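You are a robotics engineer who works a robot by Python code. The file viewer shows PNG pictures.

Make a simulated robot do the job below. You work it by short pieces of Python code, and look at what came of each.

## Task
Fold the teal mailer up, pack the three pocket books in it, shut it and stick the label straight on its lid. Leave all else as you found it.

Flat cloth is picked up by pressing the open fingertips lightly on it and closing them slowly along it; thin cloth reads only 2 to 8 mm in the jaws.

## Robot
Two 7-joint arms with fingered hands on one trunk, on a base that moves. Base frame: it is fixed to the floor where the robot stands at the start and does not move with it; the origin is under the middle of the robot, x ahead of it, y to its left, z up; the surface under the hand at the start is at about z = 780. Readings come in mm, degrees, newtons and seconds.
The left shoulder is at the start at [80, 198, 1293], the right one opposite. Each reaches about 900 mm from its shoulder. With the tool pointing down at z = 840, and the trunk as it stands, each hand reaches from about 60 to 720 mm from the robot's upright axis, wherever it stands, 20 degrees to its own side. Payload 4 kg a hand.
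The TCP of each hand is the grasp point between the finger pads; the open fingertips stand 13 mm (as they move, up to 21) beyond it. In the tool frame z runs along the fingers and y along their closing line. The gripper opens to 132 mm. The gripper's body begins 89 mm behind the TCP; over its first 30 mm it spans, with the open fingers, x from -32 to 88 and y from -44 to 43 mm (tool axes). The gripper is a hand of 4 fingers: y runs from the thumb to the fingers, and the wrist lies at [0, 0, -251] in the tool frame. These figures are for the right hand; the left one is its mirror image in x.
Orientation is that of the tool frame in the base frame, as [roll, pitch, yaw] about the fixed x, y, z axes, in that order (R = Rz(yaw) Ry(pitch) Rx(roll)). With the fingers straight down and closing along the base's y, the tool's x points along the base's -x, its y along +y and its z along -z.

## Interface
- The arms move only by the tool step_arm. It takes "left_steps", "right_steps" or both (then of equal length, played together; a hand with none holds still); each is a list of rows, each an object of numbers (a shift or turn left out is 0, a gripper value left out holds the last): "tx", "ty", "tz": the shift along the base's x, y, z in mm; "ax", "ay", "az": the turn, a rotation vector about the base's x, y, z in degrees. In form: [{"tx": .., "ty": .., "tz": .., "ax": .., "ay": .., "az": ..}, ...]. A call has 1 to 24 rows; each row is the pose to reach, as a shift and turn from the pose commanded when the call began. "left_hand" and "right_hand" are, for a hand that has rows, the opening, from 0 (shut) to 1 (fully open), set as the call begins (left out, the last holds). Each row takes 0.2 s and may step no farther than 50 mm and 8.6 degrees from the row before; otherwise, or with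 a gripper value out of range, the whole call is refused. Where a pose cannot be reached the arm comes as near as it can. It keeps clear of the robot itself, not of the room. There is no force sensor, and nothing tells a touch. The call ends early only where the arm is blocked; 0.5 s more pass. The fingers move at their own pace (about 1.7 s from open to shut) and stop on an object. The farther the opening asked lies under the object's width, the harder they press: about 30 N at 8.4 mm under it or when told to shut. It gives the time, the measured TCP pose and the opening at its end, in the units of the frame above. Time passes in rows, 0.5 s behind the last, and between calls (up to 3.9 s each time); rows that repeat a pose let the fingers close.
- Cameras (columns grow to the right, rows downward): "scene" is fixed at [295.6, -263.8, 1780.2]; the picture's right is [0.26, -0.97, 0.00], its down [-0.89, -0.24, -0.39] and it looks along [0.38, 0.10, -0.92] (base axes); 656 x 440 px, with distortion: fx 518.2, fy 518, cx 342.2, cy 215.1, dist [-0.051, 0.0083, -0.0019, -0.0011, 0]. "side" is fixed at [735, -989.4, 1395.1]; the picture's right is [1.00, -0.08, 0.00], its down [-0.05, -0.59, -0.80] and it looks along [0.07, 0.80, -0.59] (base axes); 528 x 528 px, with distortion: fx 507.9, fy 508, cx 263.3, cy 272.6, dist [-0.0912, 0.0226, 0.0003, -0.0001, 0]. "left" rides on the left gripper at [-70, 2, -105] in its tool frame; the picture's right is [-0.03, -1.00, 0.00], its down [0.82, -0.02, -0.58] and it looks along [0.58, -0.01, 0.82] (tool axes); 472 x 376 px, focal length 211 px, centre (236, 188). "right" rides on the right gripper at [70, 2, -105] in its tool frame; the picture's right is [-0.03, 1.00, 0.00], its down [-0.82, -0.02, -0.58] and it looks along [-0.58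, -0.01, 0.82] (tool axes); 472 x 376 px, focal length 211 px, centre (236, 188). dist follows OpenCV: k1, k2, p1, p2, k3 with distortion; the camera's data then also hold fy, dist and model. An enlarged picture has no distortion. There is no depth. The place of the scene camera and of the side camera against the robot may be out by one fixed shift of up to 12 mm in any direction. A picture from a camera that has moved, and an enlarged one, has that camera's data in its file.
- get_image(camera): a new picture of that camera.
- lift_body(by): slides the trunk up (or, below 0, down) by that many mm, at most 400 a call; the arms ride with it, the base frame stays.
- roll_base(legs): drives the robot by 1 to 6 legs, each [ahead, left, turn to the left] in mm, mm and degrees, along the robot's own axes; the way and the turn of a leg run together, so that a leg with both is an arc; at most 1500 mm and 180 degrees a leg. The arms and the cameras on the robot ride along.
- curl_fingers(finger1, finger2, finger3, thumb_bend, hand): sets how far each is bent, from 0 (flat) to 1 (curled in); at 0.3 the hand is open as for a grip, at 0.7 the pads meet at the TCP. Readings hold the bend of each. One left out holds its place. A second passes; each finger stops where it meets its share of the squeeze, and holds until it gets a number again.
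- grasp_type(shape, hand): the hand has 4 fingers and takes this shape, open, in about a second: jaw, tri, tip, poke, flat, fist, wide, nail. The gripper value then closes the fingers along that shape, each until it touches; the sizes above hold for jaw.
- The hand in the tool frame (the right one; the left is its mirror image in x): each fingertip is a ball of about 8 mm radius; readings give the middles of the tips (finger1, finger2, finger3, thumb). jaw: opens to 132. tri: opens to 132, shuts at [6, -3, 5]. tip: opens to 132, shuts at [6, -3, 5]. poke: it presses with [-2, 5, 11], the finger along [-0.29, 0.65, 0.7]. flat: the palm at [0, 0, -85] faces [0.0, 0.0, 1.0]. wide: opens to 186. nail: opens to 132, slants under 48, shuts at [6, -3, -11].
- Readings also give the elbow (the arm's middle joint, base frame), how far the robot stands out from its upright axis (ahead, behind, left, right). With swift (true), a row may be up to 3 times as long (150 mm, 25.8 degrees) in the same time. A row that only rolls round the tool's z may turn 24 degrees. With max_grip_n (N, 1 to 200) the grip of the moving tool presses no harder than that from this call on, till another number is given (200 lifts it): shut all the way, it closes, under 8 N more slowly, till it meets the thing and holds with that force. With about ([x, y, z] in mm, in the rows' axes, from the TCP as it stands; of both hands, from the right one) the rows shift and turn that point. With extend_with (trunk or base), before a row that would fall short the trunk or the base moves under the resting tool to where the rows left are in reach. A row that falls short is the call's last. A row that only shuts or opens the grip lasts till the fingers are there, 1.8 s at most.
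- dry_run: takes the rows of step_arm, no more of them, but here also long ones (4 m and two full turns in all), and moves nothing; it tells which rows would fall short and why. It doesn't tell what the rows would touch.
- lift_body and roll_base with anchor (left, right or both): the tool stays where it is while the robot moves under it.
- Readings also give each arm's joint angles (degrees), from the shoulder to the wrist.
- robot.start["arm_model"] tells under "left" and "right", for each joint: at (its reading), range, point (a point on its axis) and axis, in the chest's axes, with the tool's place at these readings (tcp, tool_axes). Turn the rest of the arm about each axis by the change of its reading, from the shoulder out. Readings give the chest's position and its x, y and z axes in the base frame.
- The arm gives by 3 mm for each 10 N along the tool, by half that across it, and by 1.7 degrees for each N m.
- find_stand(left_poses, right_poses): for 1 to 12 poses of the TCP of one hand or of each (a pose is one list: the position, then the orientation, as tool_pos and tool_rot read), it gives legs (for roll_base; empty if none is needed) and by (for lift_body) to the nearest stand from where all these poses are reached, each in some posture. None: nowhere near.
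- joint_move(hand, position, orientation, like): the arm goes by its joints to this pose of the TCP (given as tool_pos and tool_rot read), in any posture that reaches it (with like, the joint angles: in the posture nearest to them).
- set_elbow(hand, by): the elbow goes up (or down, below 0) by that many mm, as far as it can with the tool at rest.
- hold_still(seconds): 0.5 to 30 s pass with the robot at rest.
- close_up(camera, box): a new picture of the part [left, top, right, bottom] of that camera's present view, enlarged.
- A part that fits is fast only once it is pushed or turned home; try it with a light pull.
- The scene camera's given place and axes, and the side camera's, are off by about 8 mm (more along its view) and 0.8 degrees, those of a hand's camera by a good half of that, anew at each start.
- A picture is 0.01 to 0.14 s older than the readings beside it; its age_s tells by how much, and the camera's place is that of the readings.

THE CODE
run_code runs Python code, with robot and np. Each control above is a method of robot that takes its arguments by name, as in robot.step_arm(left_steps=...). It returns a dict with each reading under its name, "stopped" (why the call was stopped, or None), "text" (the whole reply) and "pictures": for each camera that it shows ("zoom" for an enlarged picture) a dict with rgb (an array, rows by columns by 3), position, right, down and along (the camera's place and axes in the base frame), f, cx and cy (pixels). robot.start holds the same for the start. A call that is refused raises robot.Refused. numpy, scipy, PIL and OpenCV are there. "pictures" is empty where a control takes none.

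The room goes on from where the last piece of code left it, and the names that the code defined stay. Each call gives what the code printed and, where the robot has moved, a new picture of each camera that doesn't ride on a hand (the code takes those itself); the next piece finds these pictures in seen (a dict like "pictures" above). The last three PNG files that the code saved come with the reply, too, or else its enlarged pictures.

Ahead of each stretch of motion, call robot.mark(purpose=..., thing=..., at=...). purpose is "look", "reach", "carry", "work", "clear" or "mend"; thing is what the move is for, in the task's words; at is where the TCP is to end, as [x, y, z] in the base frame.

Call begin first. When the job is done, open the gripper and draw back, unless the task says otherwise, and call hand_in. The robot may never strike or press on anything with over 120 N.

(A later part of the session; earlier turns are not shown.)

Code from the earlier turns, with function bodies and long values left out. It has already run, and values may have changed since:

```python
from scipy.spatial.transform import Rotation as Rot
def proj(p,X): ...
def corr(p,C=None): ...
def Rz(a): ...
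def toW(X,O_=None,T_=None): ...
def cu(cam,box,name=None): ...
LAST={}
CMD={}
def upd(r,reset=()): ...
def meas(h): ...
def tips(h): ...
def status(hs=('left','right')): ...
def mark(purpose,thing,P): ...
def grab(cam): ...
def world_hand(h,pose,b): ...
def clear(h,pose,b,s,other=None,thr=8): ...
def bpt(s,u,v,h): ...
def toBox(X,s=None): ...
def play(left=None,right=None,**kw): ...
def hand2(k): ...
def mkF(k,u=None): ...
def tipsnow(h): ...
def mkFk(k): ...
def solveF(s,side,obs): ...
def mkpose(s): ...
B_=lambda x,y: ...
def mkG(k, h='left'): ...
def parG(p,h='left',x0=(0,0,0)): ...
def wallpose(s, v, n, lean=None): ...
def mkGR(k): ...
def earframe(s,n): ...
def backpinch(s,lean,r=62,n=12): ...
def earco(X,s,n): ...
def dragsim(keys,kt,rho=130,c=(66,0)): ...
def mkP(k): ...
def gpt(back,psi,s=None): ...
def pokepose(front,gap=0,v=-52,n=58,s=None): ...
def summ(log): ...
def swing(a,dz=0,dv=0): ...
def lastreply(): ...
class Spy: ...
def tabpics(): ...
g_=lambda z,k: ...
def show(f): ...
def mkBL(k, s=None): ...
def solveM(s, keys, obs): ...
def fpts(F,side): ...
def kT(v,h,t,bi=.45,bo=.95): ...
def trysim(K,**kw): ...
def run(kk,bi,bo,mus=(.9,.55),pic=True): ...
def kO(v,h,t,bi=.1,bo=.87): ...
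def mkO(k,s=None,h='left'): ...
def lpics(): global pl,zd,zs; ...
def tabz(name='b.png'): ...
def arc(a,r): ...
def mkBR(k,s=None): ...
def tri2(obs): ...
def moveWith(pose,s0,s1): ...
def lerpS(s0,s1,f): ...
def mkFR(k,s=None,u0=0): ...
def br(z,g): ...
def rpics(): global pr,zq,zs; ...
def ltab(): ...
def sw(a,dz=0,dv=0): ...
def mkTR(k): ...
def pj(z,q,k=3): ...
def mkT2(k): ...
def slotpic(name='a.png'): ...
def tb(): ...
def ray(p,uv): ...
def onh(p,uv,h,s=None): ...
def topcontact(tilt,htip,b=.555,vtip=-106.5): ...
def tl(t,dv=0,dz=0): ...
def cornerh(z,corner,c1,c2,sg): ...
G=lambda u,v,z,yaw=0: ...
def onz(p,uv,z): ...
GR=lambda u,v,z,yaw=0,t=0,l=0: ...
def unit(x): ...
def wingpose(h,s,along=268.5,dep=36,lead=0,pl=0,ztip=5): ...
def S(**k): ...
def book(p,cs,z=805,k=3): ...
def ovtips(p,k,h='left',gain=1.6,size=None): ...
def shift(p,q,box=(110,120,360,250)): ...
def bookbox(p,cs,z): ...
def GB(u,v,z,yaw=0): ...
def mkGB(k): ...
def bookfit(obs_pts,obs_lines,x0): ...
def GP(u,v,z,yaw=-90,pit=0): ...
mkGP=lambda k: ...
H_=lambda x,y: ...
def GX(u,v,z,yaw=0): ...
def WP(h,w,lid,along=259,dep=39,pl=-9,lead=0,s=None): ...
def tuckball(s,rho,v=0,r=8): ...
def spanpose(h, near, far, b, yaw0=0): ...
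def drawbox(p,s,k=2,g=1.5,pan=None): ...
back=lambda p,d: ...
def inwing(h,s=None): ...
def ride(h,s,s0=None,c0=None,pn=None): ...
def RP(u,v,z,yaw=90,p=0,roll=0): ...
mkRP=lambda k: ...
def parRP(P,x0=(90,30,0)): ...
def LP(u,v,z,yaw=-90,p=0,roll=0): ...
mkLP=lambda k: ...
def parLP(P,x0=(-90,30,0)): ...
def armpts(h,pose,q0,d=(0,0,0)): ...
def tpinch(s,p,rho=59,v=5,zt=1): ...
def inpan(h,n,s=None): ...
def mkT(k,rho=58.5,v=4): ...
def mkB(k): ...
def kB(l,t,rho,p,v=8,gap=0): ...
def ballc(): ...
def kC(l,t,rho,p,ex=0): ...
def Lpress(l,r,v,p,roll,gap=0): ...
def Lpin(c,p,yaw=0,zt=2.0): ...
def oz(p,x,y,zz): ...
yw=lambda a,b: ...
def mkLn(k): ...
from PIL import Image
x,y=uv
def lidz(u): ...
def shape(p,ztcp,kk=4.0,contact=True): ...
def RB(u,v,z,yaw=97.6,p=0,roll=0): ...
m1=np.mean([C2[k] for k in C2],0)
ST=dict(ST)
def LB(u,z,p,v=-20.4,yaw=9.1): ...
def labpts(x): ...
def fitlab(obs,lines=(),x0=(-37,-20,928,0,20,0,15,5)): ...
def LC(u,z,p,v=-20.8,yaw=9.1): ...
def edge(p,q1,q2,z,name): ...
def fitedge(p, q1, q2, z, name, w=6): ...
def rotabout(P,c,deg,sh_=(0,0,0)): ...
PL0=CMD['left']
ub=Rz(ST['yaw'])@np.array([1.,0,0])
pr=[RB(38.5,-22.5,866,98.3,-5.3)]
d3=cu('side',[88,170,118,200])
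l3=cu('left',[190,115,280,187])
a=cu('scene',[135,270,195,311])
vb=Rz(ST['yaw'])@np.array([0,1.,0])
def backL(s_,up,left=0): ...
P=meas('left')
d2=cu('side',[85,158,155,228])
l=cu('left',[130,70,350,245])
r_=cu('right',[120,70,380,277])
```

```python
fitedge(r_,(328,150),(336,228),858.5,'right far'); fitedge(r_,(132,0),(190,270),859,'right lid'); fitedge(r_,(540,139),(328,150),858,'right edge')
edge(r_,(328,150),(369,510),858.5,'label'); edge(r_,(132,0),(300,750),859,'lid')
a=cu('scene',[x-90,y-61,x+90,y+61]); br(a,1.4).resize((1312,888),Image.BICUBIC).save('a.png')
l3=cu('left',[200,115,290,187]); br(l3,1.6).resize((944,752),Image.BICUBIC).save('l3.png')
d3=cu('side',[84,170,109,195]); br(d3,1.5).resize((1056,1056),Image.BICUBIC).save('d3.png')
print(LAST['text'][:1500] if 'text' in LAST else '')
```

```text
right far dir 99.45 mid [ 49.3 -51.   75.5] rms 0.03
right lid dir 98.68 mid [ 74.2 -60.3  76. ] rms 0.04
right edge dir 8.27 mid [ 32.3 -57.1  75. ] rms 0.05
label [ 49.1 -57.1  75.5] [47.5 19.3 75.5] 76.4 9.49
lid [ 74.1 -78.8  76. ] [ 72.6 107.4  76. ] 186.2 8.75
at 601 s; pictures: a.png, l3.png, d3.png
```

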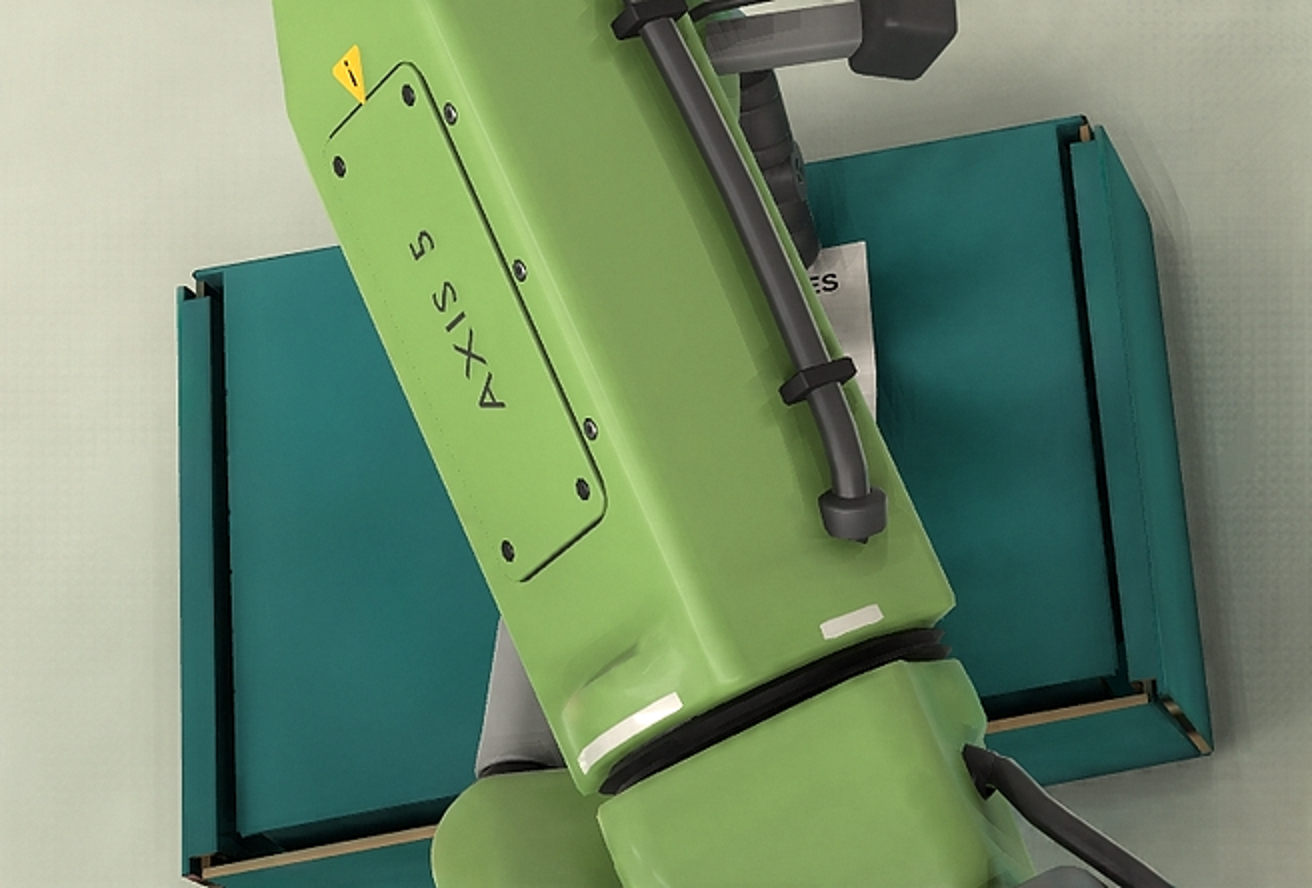

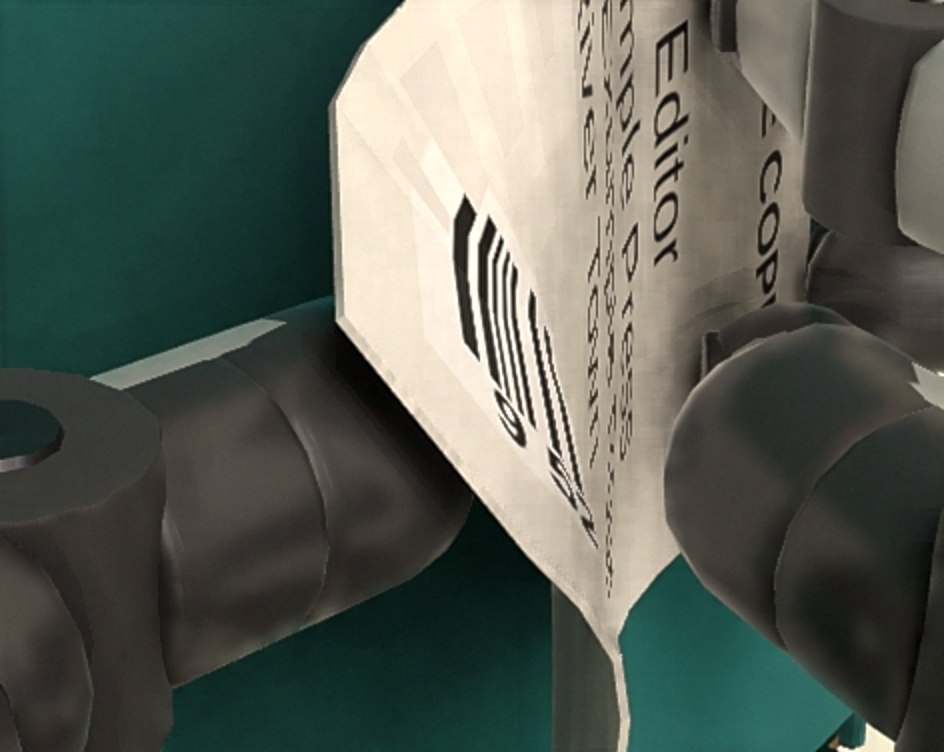

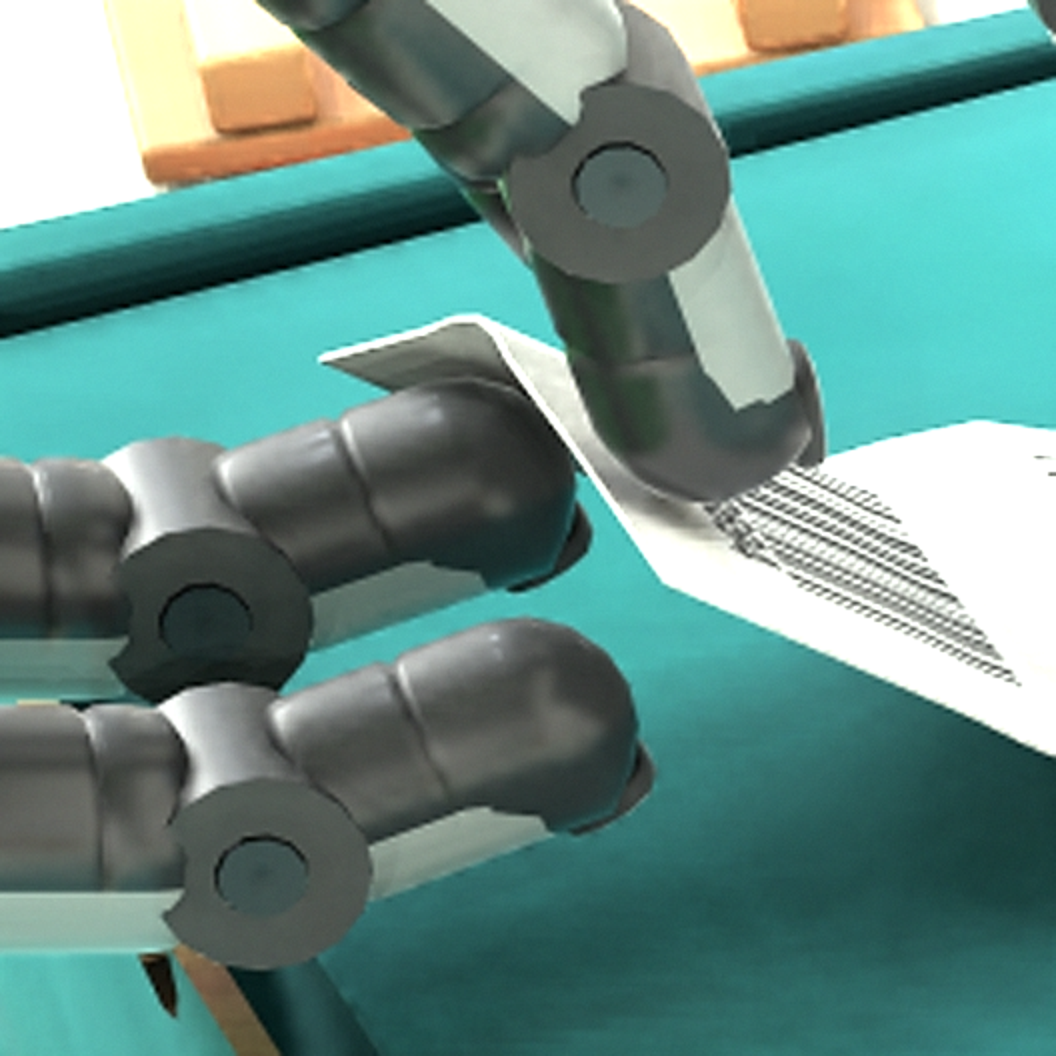

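```python
mark('mend','label',backL(26,4.5,-1.5)[0])
r=robot.curl_fingers(hand='left',finger3=0.5,thumb_bend=0.5); upd(r)
l=cu('left',[130,70,350,245]); br(l,1.2).resize((944,752),Image.BICUBIC).save('l0.png')
slow=[backL(18+s_,3+s_*0.19,-1.5) for s_ in np.linspace(0.5,8,16)]
play(left=slow,right=[RB(38,-22.5,863.5,98.3,-4.5)])
status()
P=meas('left'); print([((np.array(t)-P[0])@P[1]).round(1) for t in tips('left')])
d2=cu('side',[80,158,150,228]); br(d2,1.3).resize((1056,1056),Image.BICUBIC).save('d2.png')
l=cu('left',[130,70,350,245]); br(l,1.2).resize((944,752),Image.BICUBIC).save('l.png')
r_=cu('right',[120,70,380,277]); br(r_,1.1).resize((944,752),Image.BICUBIC).save('r.png')
```

```text
left P [-95.2 110.6 890.9] err [-1.6  0.8 -0.4] roterr [-0.2  0.1  0.1] gap 29.6 bend [0.71, 0.7, 0.5, 0.51] 
  q [-53.1, -27.0, 26.8, 117.3, 106.1, 100.7, 15.2] 
  tips [[-93.5, 129.0, 885.1], [-94.2, 92.8, 881.5], [-66.1, 92.7, 919.7], [-66.9, 128.8, 920.7]]
right P [ 10.8 124.6 873.7] err [ 0.9  1.5 10.2] roterr [-0.4 -0.6 -0. ] gap 7.7 bend [0.68, 0.68, 0.67, 0.68] 
  q [-25.8, 15.8, 62.8, 23.7, 131.6, 134.2, -32.1] 
  tips [[1.1, 105.2, 870.0], [-4.6, 140.4, 869.4], [19.3, 144.1, 868.3], [23.9, 108.6, 868.6]]
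t 605.3 chest [-524.4   96.  1253.2]
[array([-18.1,   3.6,   6. ]), array([18.2,  6.8,  5.4]), array([ 18.1, -40.6,   4.8]), array([-18. , -40.8,   5.8])]
at 605 s; pictures: scene, side, d2.png, l.png, r.png
```

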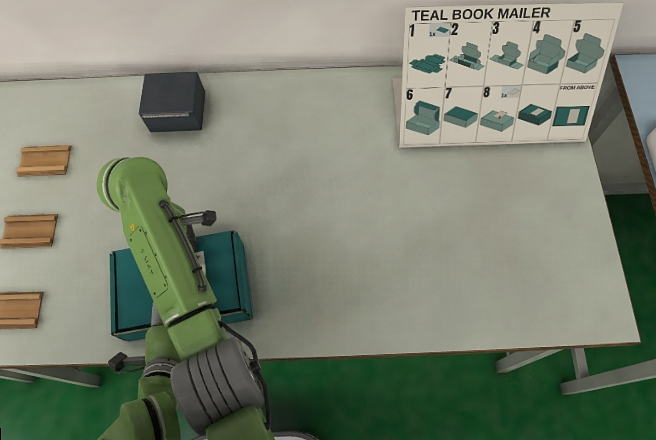

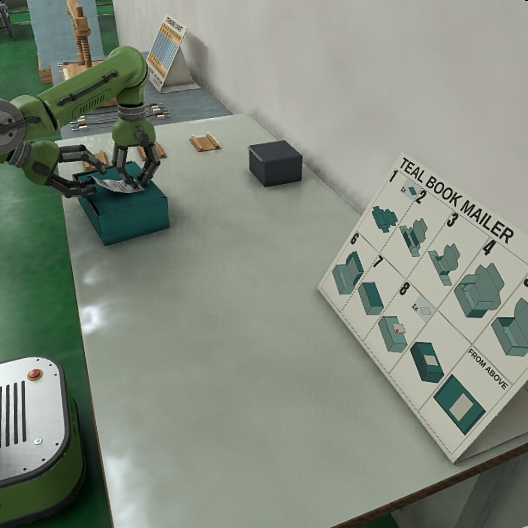

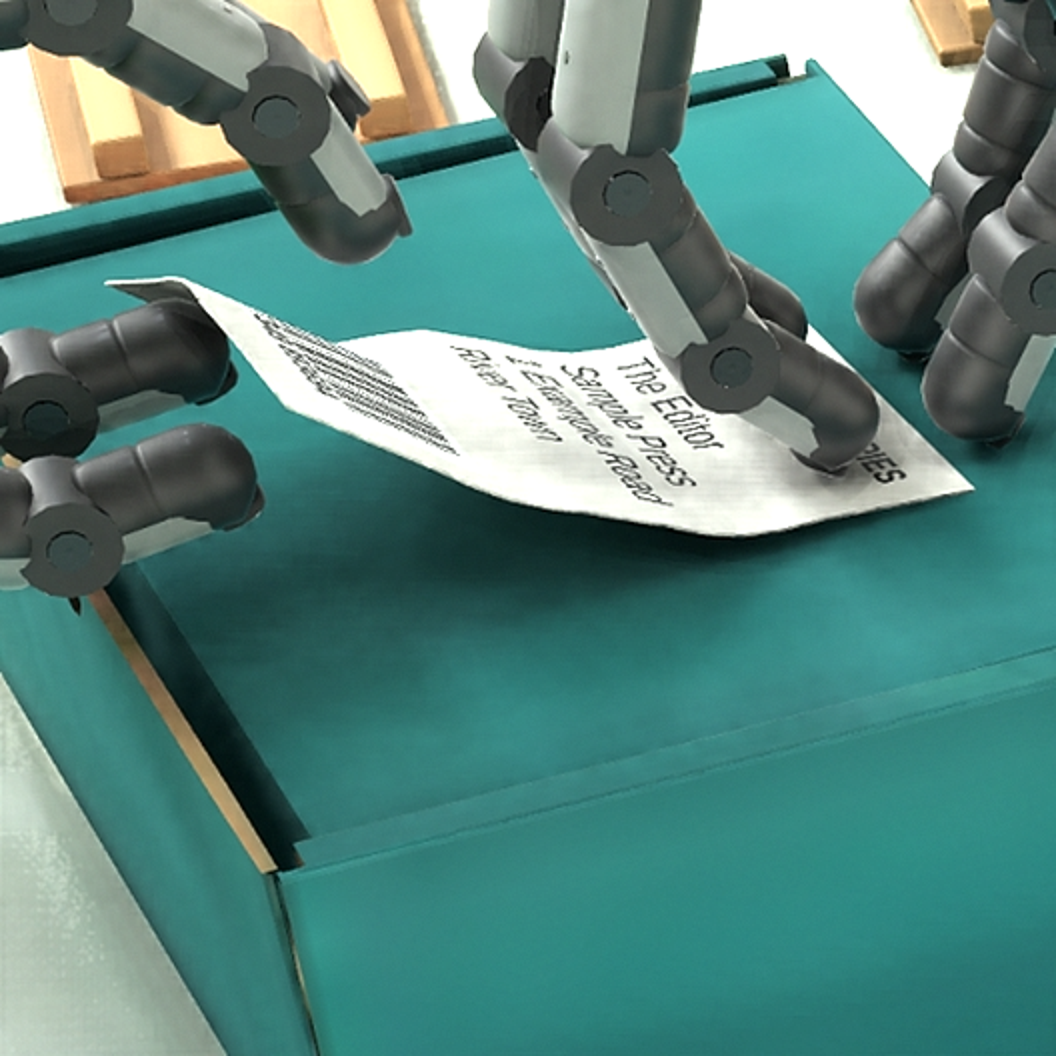

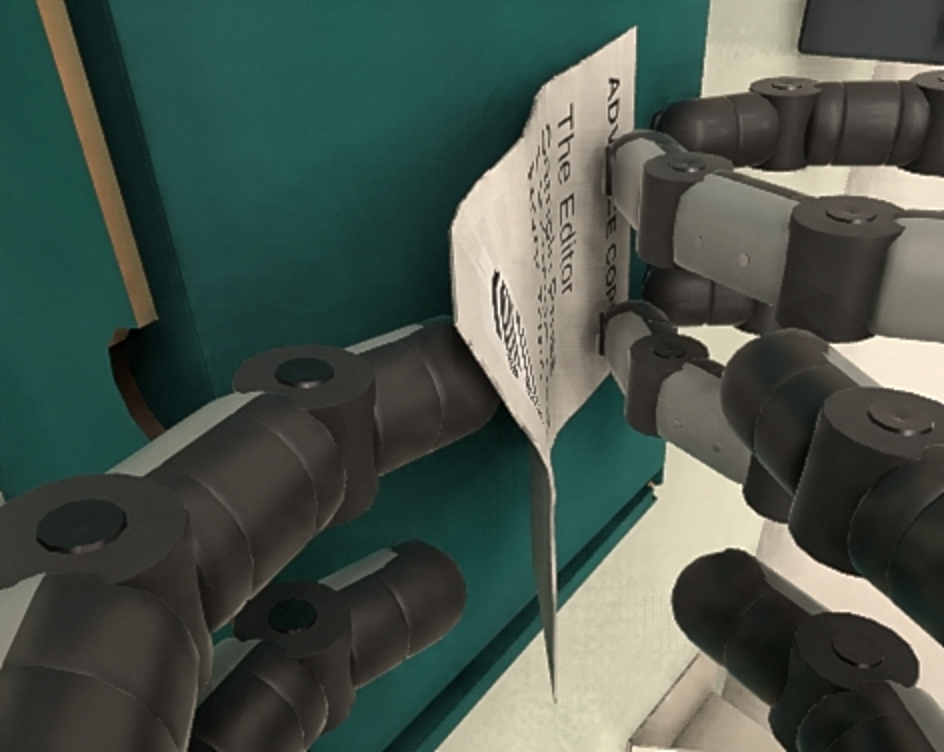

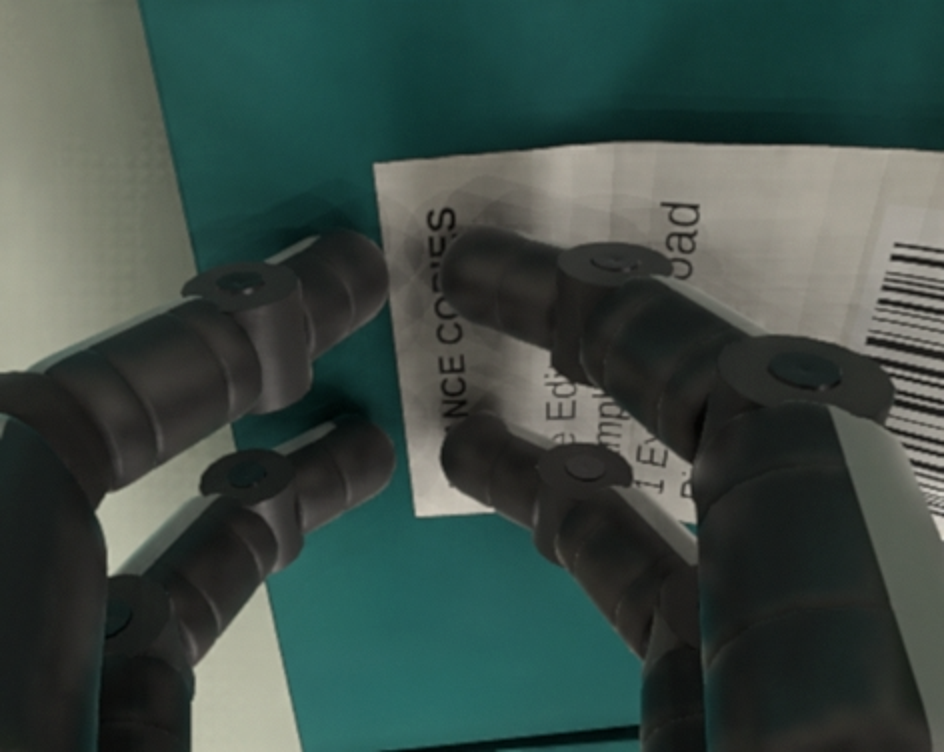

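```python
fitedge(r_,(373,163),(415,517),858.5,'right far'); fitedge(r_,(138,0),(197,270),859,'right lid'); fitedge(r_,(560,146),(373,163),858,'right edge')
a=cu('scene',[x-90,y-56,x+90,y+66]); br(a,1.4).resize((1312,888),Image.BICUBIC).save('a.png')
r3=grab('right'); r4=cu('right',[300,80,472,217]); br(r4,1.3).resize((944,752),Image.BICUBIC).save('r4.png')
l3=cu('left',[205,110,305,190]); br(l3,1.3).resize((944,752),Image.BICUBIC).save('l3.png')
```

```text
right far dir 101.61 mid [ 41.4 -19.7  75.5] rms 0.09
right lid dir 98.69 mid [ 75.1 -59.3  76. ] rms 0.03
right edge dir 10.49 mid [ 28.1 -54.4  75. ] rms 0.06
at 605 s; pictures: a.png, r4.png, l3.png
```

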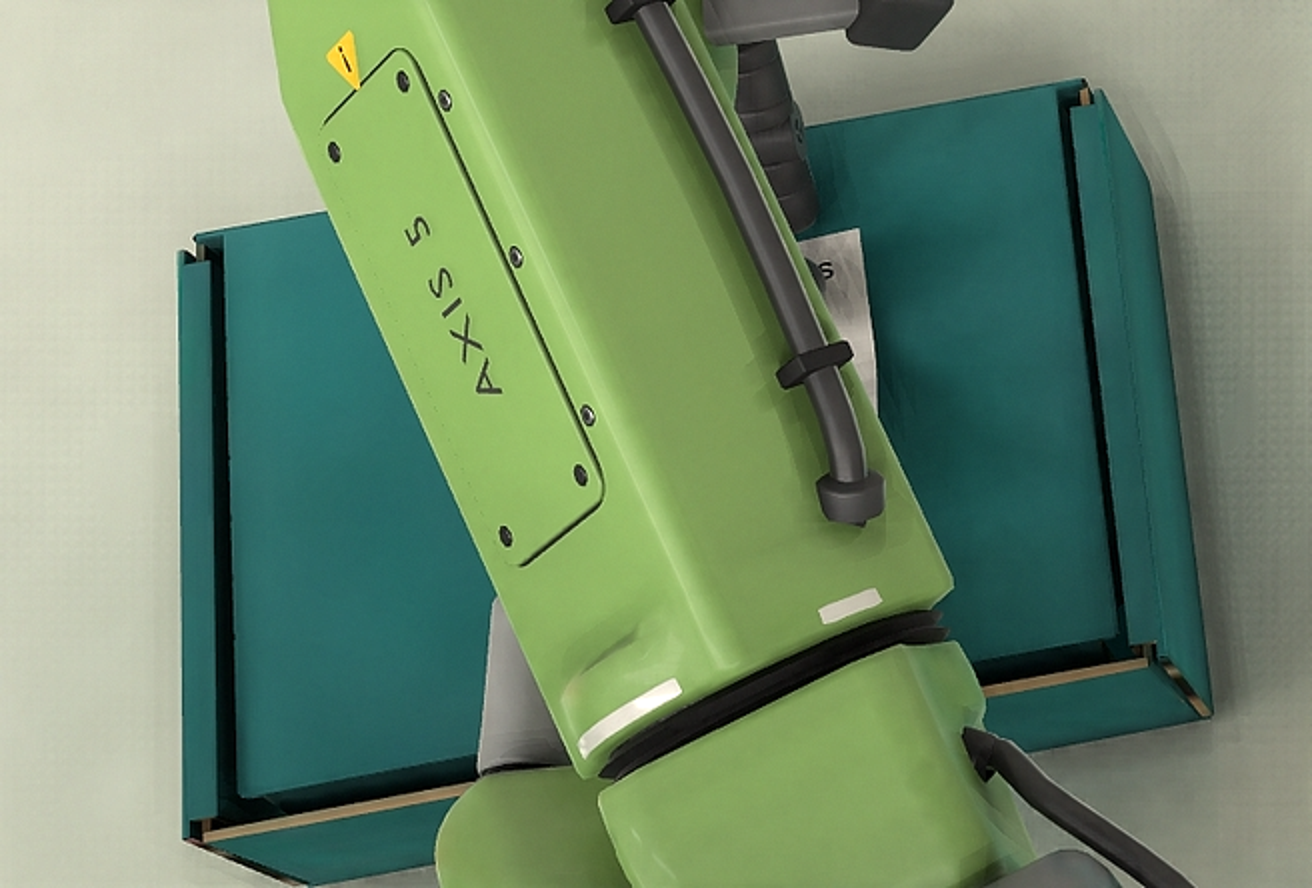

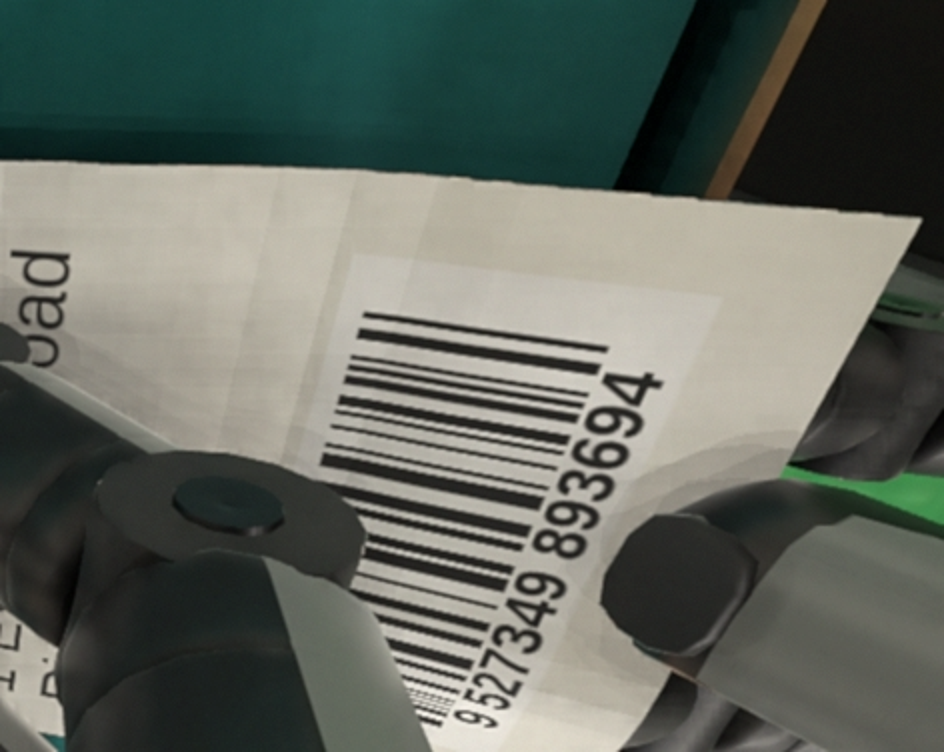

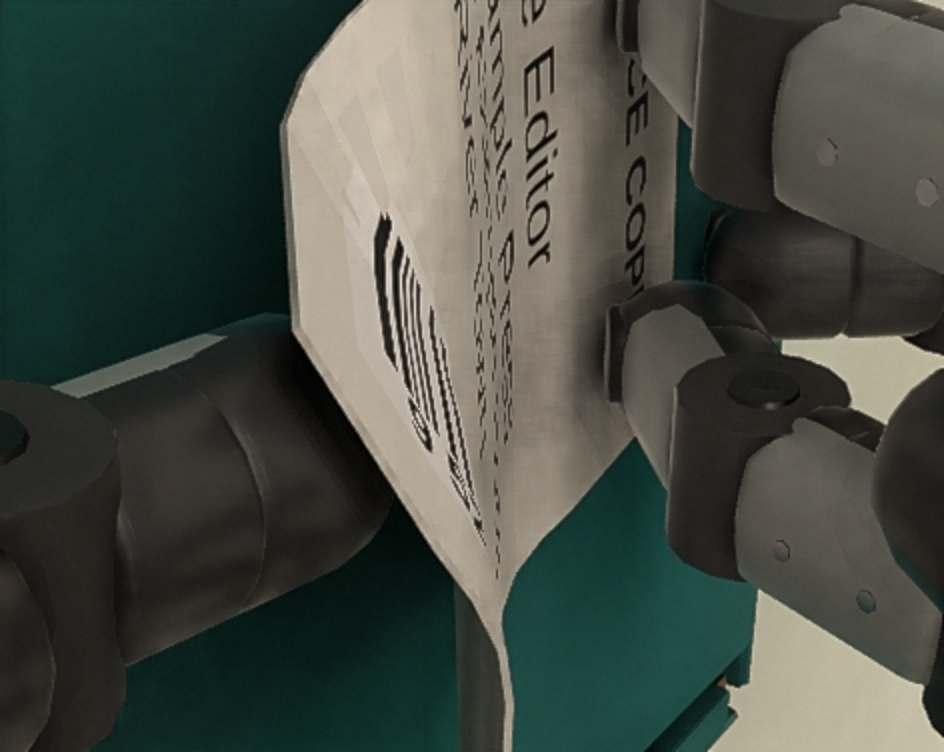

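```python
cs3={'BL':(196,234,859),'BR':(1086,79,859),'FL':(237,796,854),'FR':(1116,638,854)}
C3={k:oz(a,*v) for k,v in cs3.items()}
for p,q in (('BR','BL'),('FR','FL')):
    dd=C3[q]-C3[p]; print(np.degrees(np.arctan2(-dd[0],dd[1])))
m3=np.mean([C3[k] for k in C3],0); print(m3-m1)
ST=dict(ST); ST['u']=round(-31.0+(m3-m1)[0],1); ST['v']=round(139.9+(m3-m1)[1],1); ST['yaw']=8.6; print(ST['u'],ST['v'])
for k in C3: print(k,toBox(C3[k]).round(1))
fitedge(r_,(373,163),(415,517),858.5,'right far'); fitedge(r_,(138,0),(197,270),859,'right lid'); fitedge(r_,(560,146),(373,163),858,'right edge')
print([toBox(t).round(1) for t in np.array(tips('left'))]); print([toBox(t).round(1) for t in np.array(tips('right'))]); print(toBox(CMD['right'][0]))
def mind(PL_,bL,PR_,bR):
    X1,r1,lb1=world_hand('right',PR_,bR); Y,r2,lb2=world_hand('left',PL_,bL); D=np.linalg.norm(X1[:,None]-Y[None],axis=2)-r1[:,None]-r2[None]; i,j=np.unravel_index(D.argmin(),D.shape); return lb1[i],lb2[j],D[i,j].round(1)
bL=[.7,.7,.5,.5]
print('now',mind(meas('left'),bL,meas('right'),[.68]*4),clear('left',meas('left'),bL,ST,thr=20))
ub=Rz(ST['yaw'])@np.array([1.,0,0]); vb=Rz(ST['yaw'])@np.array([0,1.,0])
PL1=CMD['left']; tip1=PL1[0]+PL1[1]@[-18,5,6]
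def mvL(du,dv,dz,dp):
    R=Rot.from_rotvec(-np.radians(dp)*vb).as_matrix(); return (tip1+R@(PL1[0]-tip1)+ub*du+vb*dv+[0,0,dz],R@PL1[1])
for dp in (0,5,8):
  for pr_ in (-3,-6):
    P=mvL(12,0,0,dp); print(dp,pr_,np.degrees(np.arcsin(-P[1][2,2])).round(1),mind(P,bL,RB(37,-21,873,98.6,pr_),[.68]*4),clear('left',P,bL,ST,thr=20))
```

```text
8.536622539649978
8.278062351904799
[-5.75  0.92  0.  ]
-36.7 140.8
BL [ 80.1 116.3  76. ]
BR [  79.8 -120.3   76. ]
FL [-70.9 109.5  71. ]
FR [ -72.1 -111.3   71. ]
right far dir 101.61 mid [ 46.8 -21.7  75.5] rms 0.09
right lid dir 98.69 mid [ 80.3 -61.4  76. ] rms 0.03
right edge dir 10.49 mid [ 33.3 -56.3  75. ] rms 0.06
[array([-57.9,  -3.2, 102.1]), array([-64. , -38.9,  98.5]), array([-36.3, -43.2, 136.7]), array([-31.6,  -7.4, 137.7])]
[array([ 32. , -40.8,  87. ]), array([31.7, -5.2, 86.4]), array([55.9, -5.1, 85.3]), array([ 55.1, -40.9,  85.6])]
[ 43.38 -24.44  80.5 ]
now ('f1_0', 'tip3', np.float64(16.9)) [('front', 'f1_1', 5.0), ('lid', 'f0_1', 11.7), ('tuck', 'f0_1', 12.3)]
0 -3 36.9 ('f1_0', 'tip3', np.float64(-2.9)) [('front', 'f1_1', 6.1), ('lid', 'f1_1', 7.5), ('tuck', 'f1_1', 8.9)]
0 -6 36.9 ('f1_0', 'tip3', np.float64(-1.8)) [('front', 'f1_1', 6.1), ('lid', 'f1_1', 7.5), ('tuck', 'f1_1', 8.9)]
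5 -3 31.9 ('f1_0', 'tip3', np.float64(0.9)) [('front', 'f1_1', 3.0), ('lid', 'f1_1', 5.1), ('tuck', 'f1_1', 6.5)]
5 -6 31.9 ('f1_0', 'tip3', np.float64(2.0)) [('front', 'f1_1', 3.0), ('lid', 'f1_1', 5.1), ('tuck', 'f1_1', 6.5)]
8 -3 28.9 ('f1_0', 'tip3', np.float64(3.2)) [('front', 'f1_1', 1.2), ('lid', 'f1_1', 3.7), ('tuck', 'f1_1', 5.2)]
8 -6 28.9 ('f1_0', 'tip3', np.float64(4.3)) [('front', 'f1_1', 1.2), ('lid', 'f1_1', 3.7), ('tuck', 'f1_1', 5.2)]
at 605 s; pictures: none, as the robot has not moved
```

```python
from PIL import ImageDraw
im=br(d2,1.3).resize((1056,1056),Image.BICUBIC); dd=ImageDraw.Draw(im); pc=corr(d2)
def circ(X,r,col):
    W=toW(X); n=unit(W-pc['position']); a_=unit(np.cross(n,[0,1,0.3])); b_=np.cross(n,a_)
    dd.line([tuple((proj(pc,W+r*(np.cos(t)*a_+np.sin(t)*b_))+0.5)*2-0.5) for t in np.linspace(0,2*np.pi,30)],fill=col,width=1)
X1,r1,lb1=world_hand('left',meas('left'),[.71,.7,.5,.5])
for X_,r__,n in zip(X1,r1,lb1):
    if n.startswith('f1') or n.startswith('tip'): circ(X_,r__,(255,255,0))
for t in tips('left'): circ(t,8,(0,255,0))
for t in tips('right'): circ(t,8,(0,255,0))
for v in (-116,-80,-46,-37,-13,0,13):
    q=(proj(pc,toW(bpt(ST,-80,v,74.5)))+0.5)*2-0.5; dd.ellipse([q[0]-3,q[1]-3,q[0]+3,q[1]+3],fill=(255,0,0)); dd.text((q[0]+5,q[1]),str(v),fill=(255,255,255))
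im.save('ov.png')
print([ (n,toBox(X_).round(1)) for X_,n in zip(X1,lb1) if n in('f1_1','f1_2','tip1')])
```

```text
[('f1_1', array([-112.2,  -33.6,   94.8])), ('f1_1', array([-103.6,  -34.4,   92.9])), ('f1_1', array([-95.1, -35.2,  91. ])), ('f1_1', array([-86.5, -36. ,  89.1])), ('f1_2', array([-79.4, -36.9,  92. ])), ('f1_2', array([-72.2, -37.7,  94.9])), ('tip1', array([-65. , -38.6,  97.8]))]
at 605 s; pictures: ov.png
```

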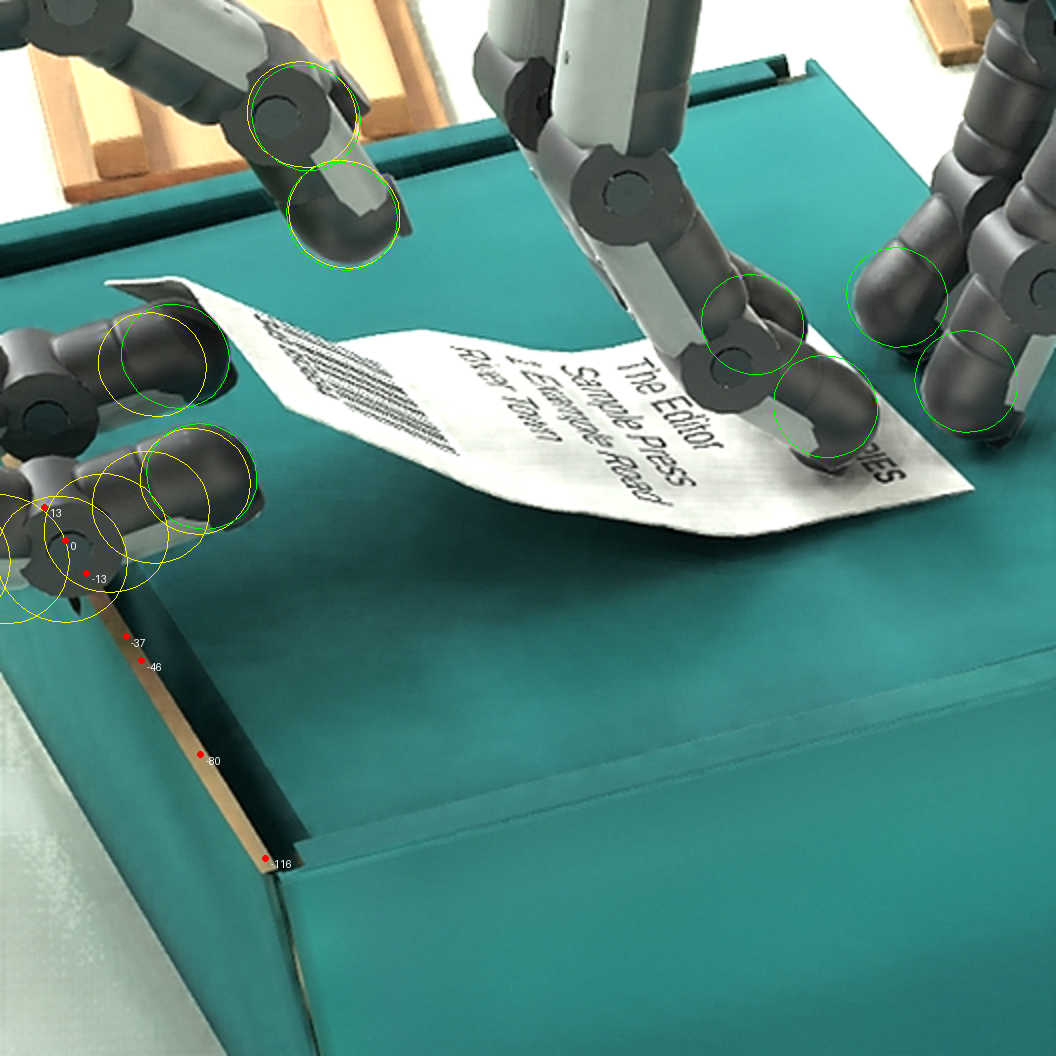

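```python
bL=[.7,.7,.61,.61]
mL=[mvL(0,0,0,0),mvL(0.5,0,0,0),mvL(4.5,0.3,-0.3,0),mvL(9,0.7,-0.7,0),mvL(12.5,1,-1,0)]
mR=[RB(43.4,-24,873,98.6,-5),RB(42,-23.5,880,98.6,-6),RB(38,-23,882,98.6,-6.5),RB(34,-22.5,882,98.6,-7),RB(32,-22.5,882,98.6,-7)]
print([mind(p,bL,q,[.68]*4) for p,q in zip(mL,mR)],clear('left',mL[-1],bL,ST,thr=8))
mark('mend','label',mL[-1][0])
r=robot.curl_fingers(hand='left',finger3=0.61,thumb_bend=0.61); upd(r)
play(left=mL,right=mR)
status()
P=meas('left'); print([((np.array(t)-P[0])@P[1]).round(1) for t in tips('left')])
d2=cu('side',[80,158,150,228]); br(d2,1.3).resize((1056,1056),Image.BICUBIC).save('d2.png')
l=cu('left',[130,70,350,245]); br(l,1.2).resize((944,752),Image.BICUBIC).save('l.png')
r_=cu('right',[120,70,380,277]); br(r_,1.1).resize((944,752),Image.BICUBIC).save('r.png')
```

```text
[('f1_0', 'f3_2', np.float64(25.8)), ('f1_0', 'f3_2', np.float64(24.9)), ('f1_0', 'f3_2', np.float64(17.6)), ('f1_0', 'f3_1', np.float64(9.5)), ('f1_0', 'f3_1', np.float64(4.0))] [('front', 'f1_1', 5.1), ('lid', 'f1_1', 6.5), ('tuck', 'f1_1', 7.9)]
left P [-83.2 113.2 890.2] err [-1.8  0.6 -0.1] roterr [-0.2  0.1  0.1] gap 11.4 bend [0.71, 0.7, 0.61, 0.62] 
  q [-50.7, -26.1, 26.6, 116.5, 108.2, 98.8, 14.4] 
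  tips [[-81.4, 131.7, 884.4], [-82.2, 95.4, 880.8], [-63.8, 95.0, 904.3], [-65.5, 131.4, 905.5]]
right P [ -1.1 123.5 884.3] err [0.6 0.1 2.3] roterr [-0.4  0.1 -0.1] gap 8.6 bend [0.68, 0.68, 0.67, 0.68] 
  q [-25.7, 16.1, 66.3, 19.9, 129.2, 139.6, -36.0] 
  tips [[-10.9, 104.1, 881.1], [-16.7, 139.2, 880.9], [7.0, 143.0, 878.4], [12.5, 107.6, 877.5]]
t 607.9 chest [-523.1   95.2 1251.7]
[array([-18.1,   3.6,   6. ]), array([18.2,  6.8,  5.4]), array([ 18.6, -23. ,   5.9]), array([-17.9, -22.8,   6. ])]
at 608 s; pictures: scene, side, d2.png, l.png, r.png
```

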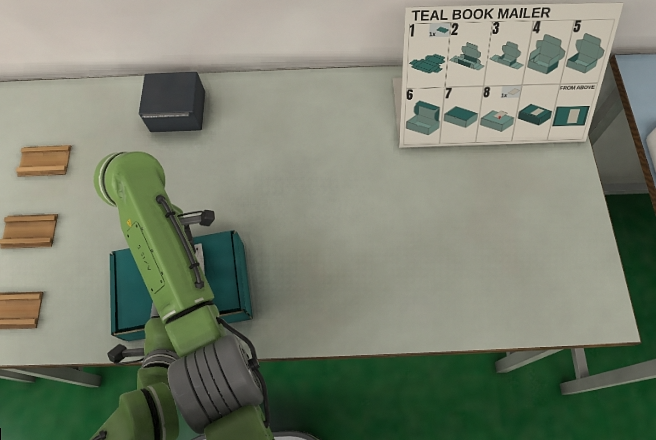

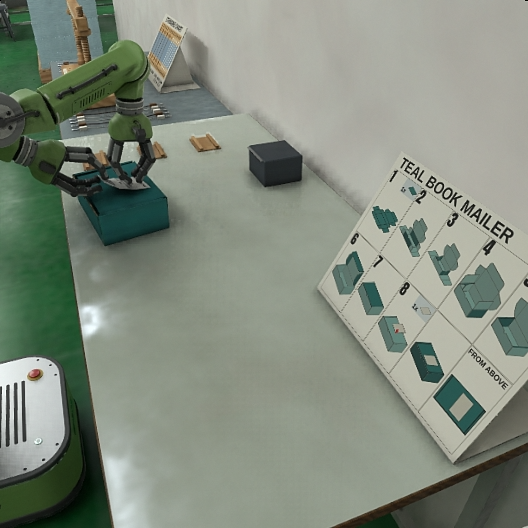

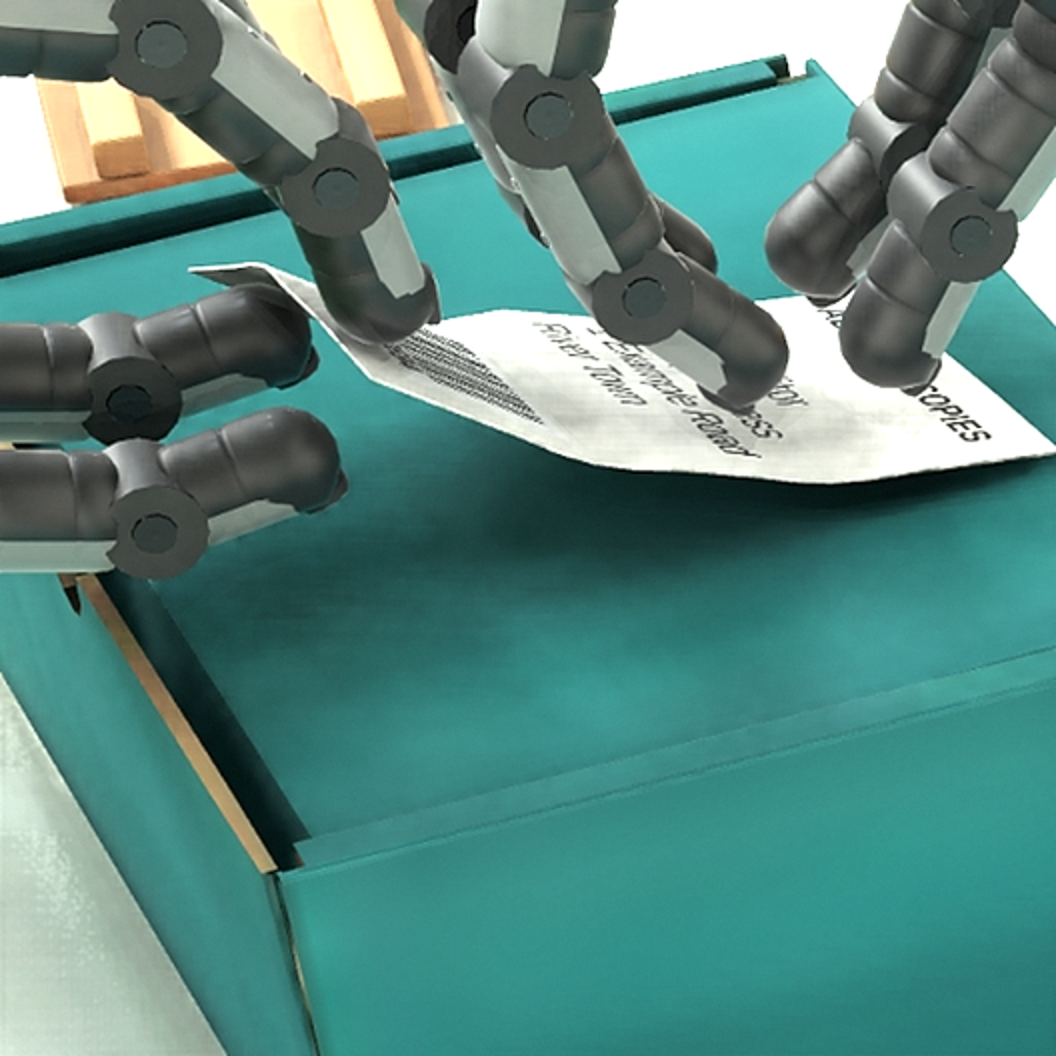

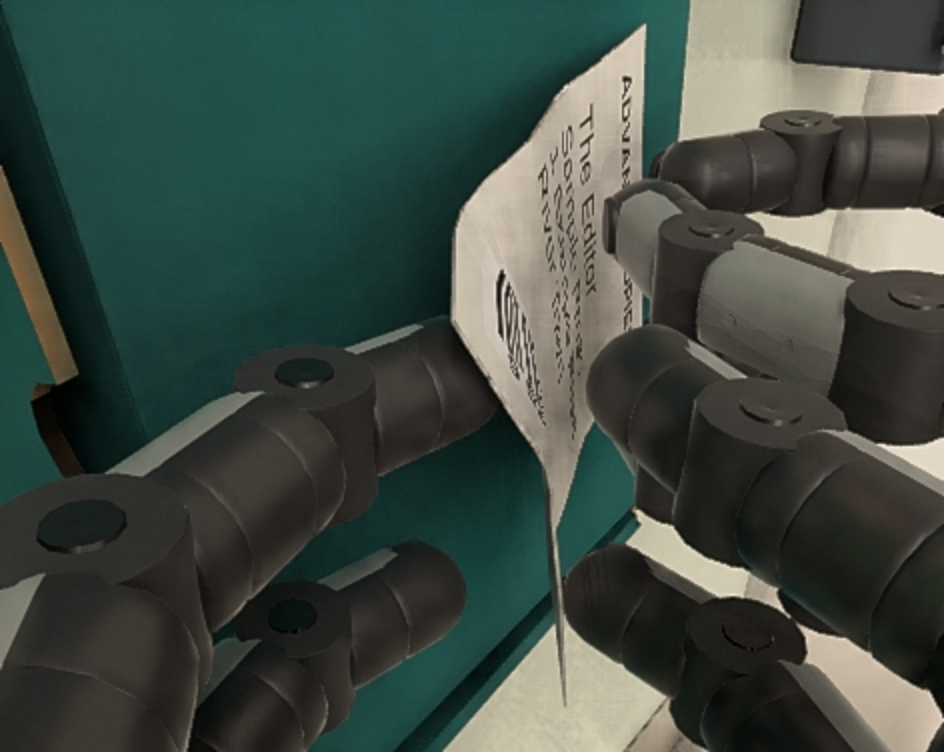

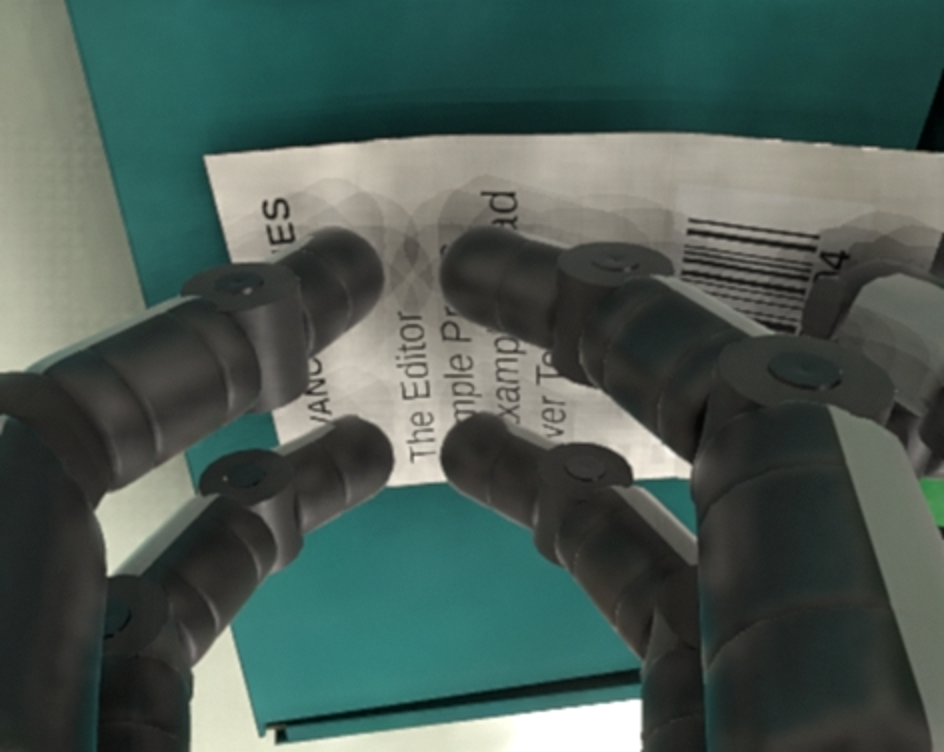

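```python
d4=cu('side',[110,165,160,215]); br(d4,1.2).resize((1056,1056),Image.BICUBIC).save('d4.png')
a=cu('scene',[x-90,y-56,x+90,y+66]); br(a,1.4).resize((1312,888),Image.BICUBIC).save('a.png')
fitedge(r_,(66,0),(143,300),859,'right lid')
for z in (858.5,861,863,865):
    print(z); fitedge(r_,(203,155),(231,262),z,' right far'); edge(r_,(203,155),(278,445),z,' far2'); fitedge(r_,(420,137),(203,155),z,' right edge')
FL=tri2([(l,B_(645,24)),(d2,B_(815,294))]); print(FL,toBox(FL[0]))
```

```text
right lid dir 98.6 mid [ 80.5 -55.7  76. ] rms 0.03
858.5
 right far dir 102.8 mid [ 64.1 -45.   75.5] rms 0.03
 far2 [ 64.6 -54.4  75.5] [60.4  8.1 75.5] 62.6 12.51
 right edge dir 10.25 mid [ 46.3 -54.9  75.5] rms 0.07
861
 right far dir 102.8 mid [ 63.7 -45.9  78. ] rms 0.03
 far2 [ 64.3 -55.1  78. ] [60.1  6.3 78. ] 61.5 12.51
 right edge dir 10.25 mid [ 46.3 -55.6  78. ] rms 0.07
863
 right far dir 102.8 mid [ 63.4 -46.6  80. ] rms 0.03
 far2 [ 63.9 -55.7  80. ] [59.8  4.8 80. ] 60.6 12.51
 right edge dir 10.25 mid [ 46.2 -56.2  80. ] rms 0.07
865
 right far dir 102.8 mid [ 63.1 -47.3  82. ] rms 0.03
 far2 [ 63.6 -56.2  82. ] [59.6  3.3 82. ] 59.6 12.51
 right edge dir 10.25 mid [ 46.2 -56.7  82. ] rms 0.07
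(array([  9.34, 170.86, 859.  ]), array([-1. ,  0.2,  0.3, -0.9])) [50.02 22.84 76.  ]
at 608 s; pictures: d4.png, a.png
```

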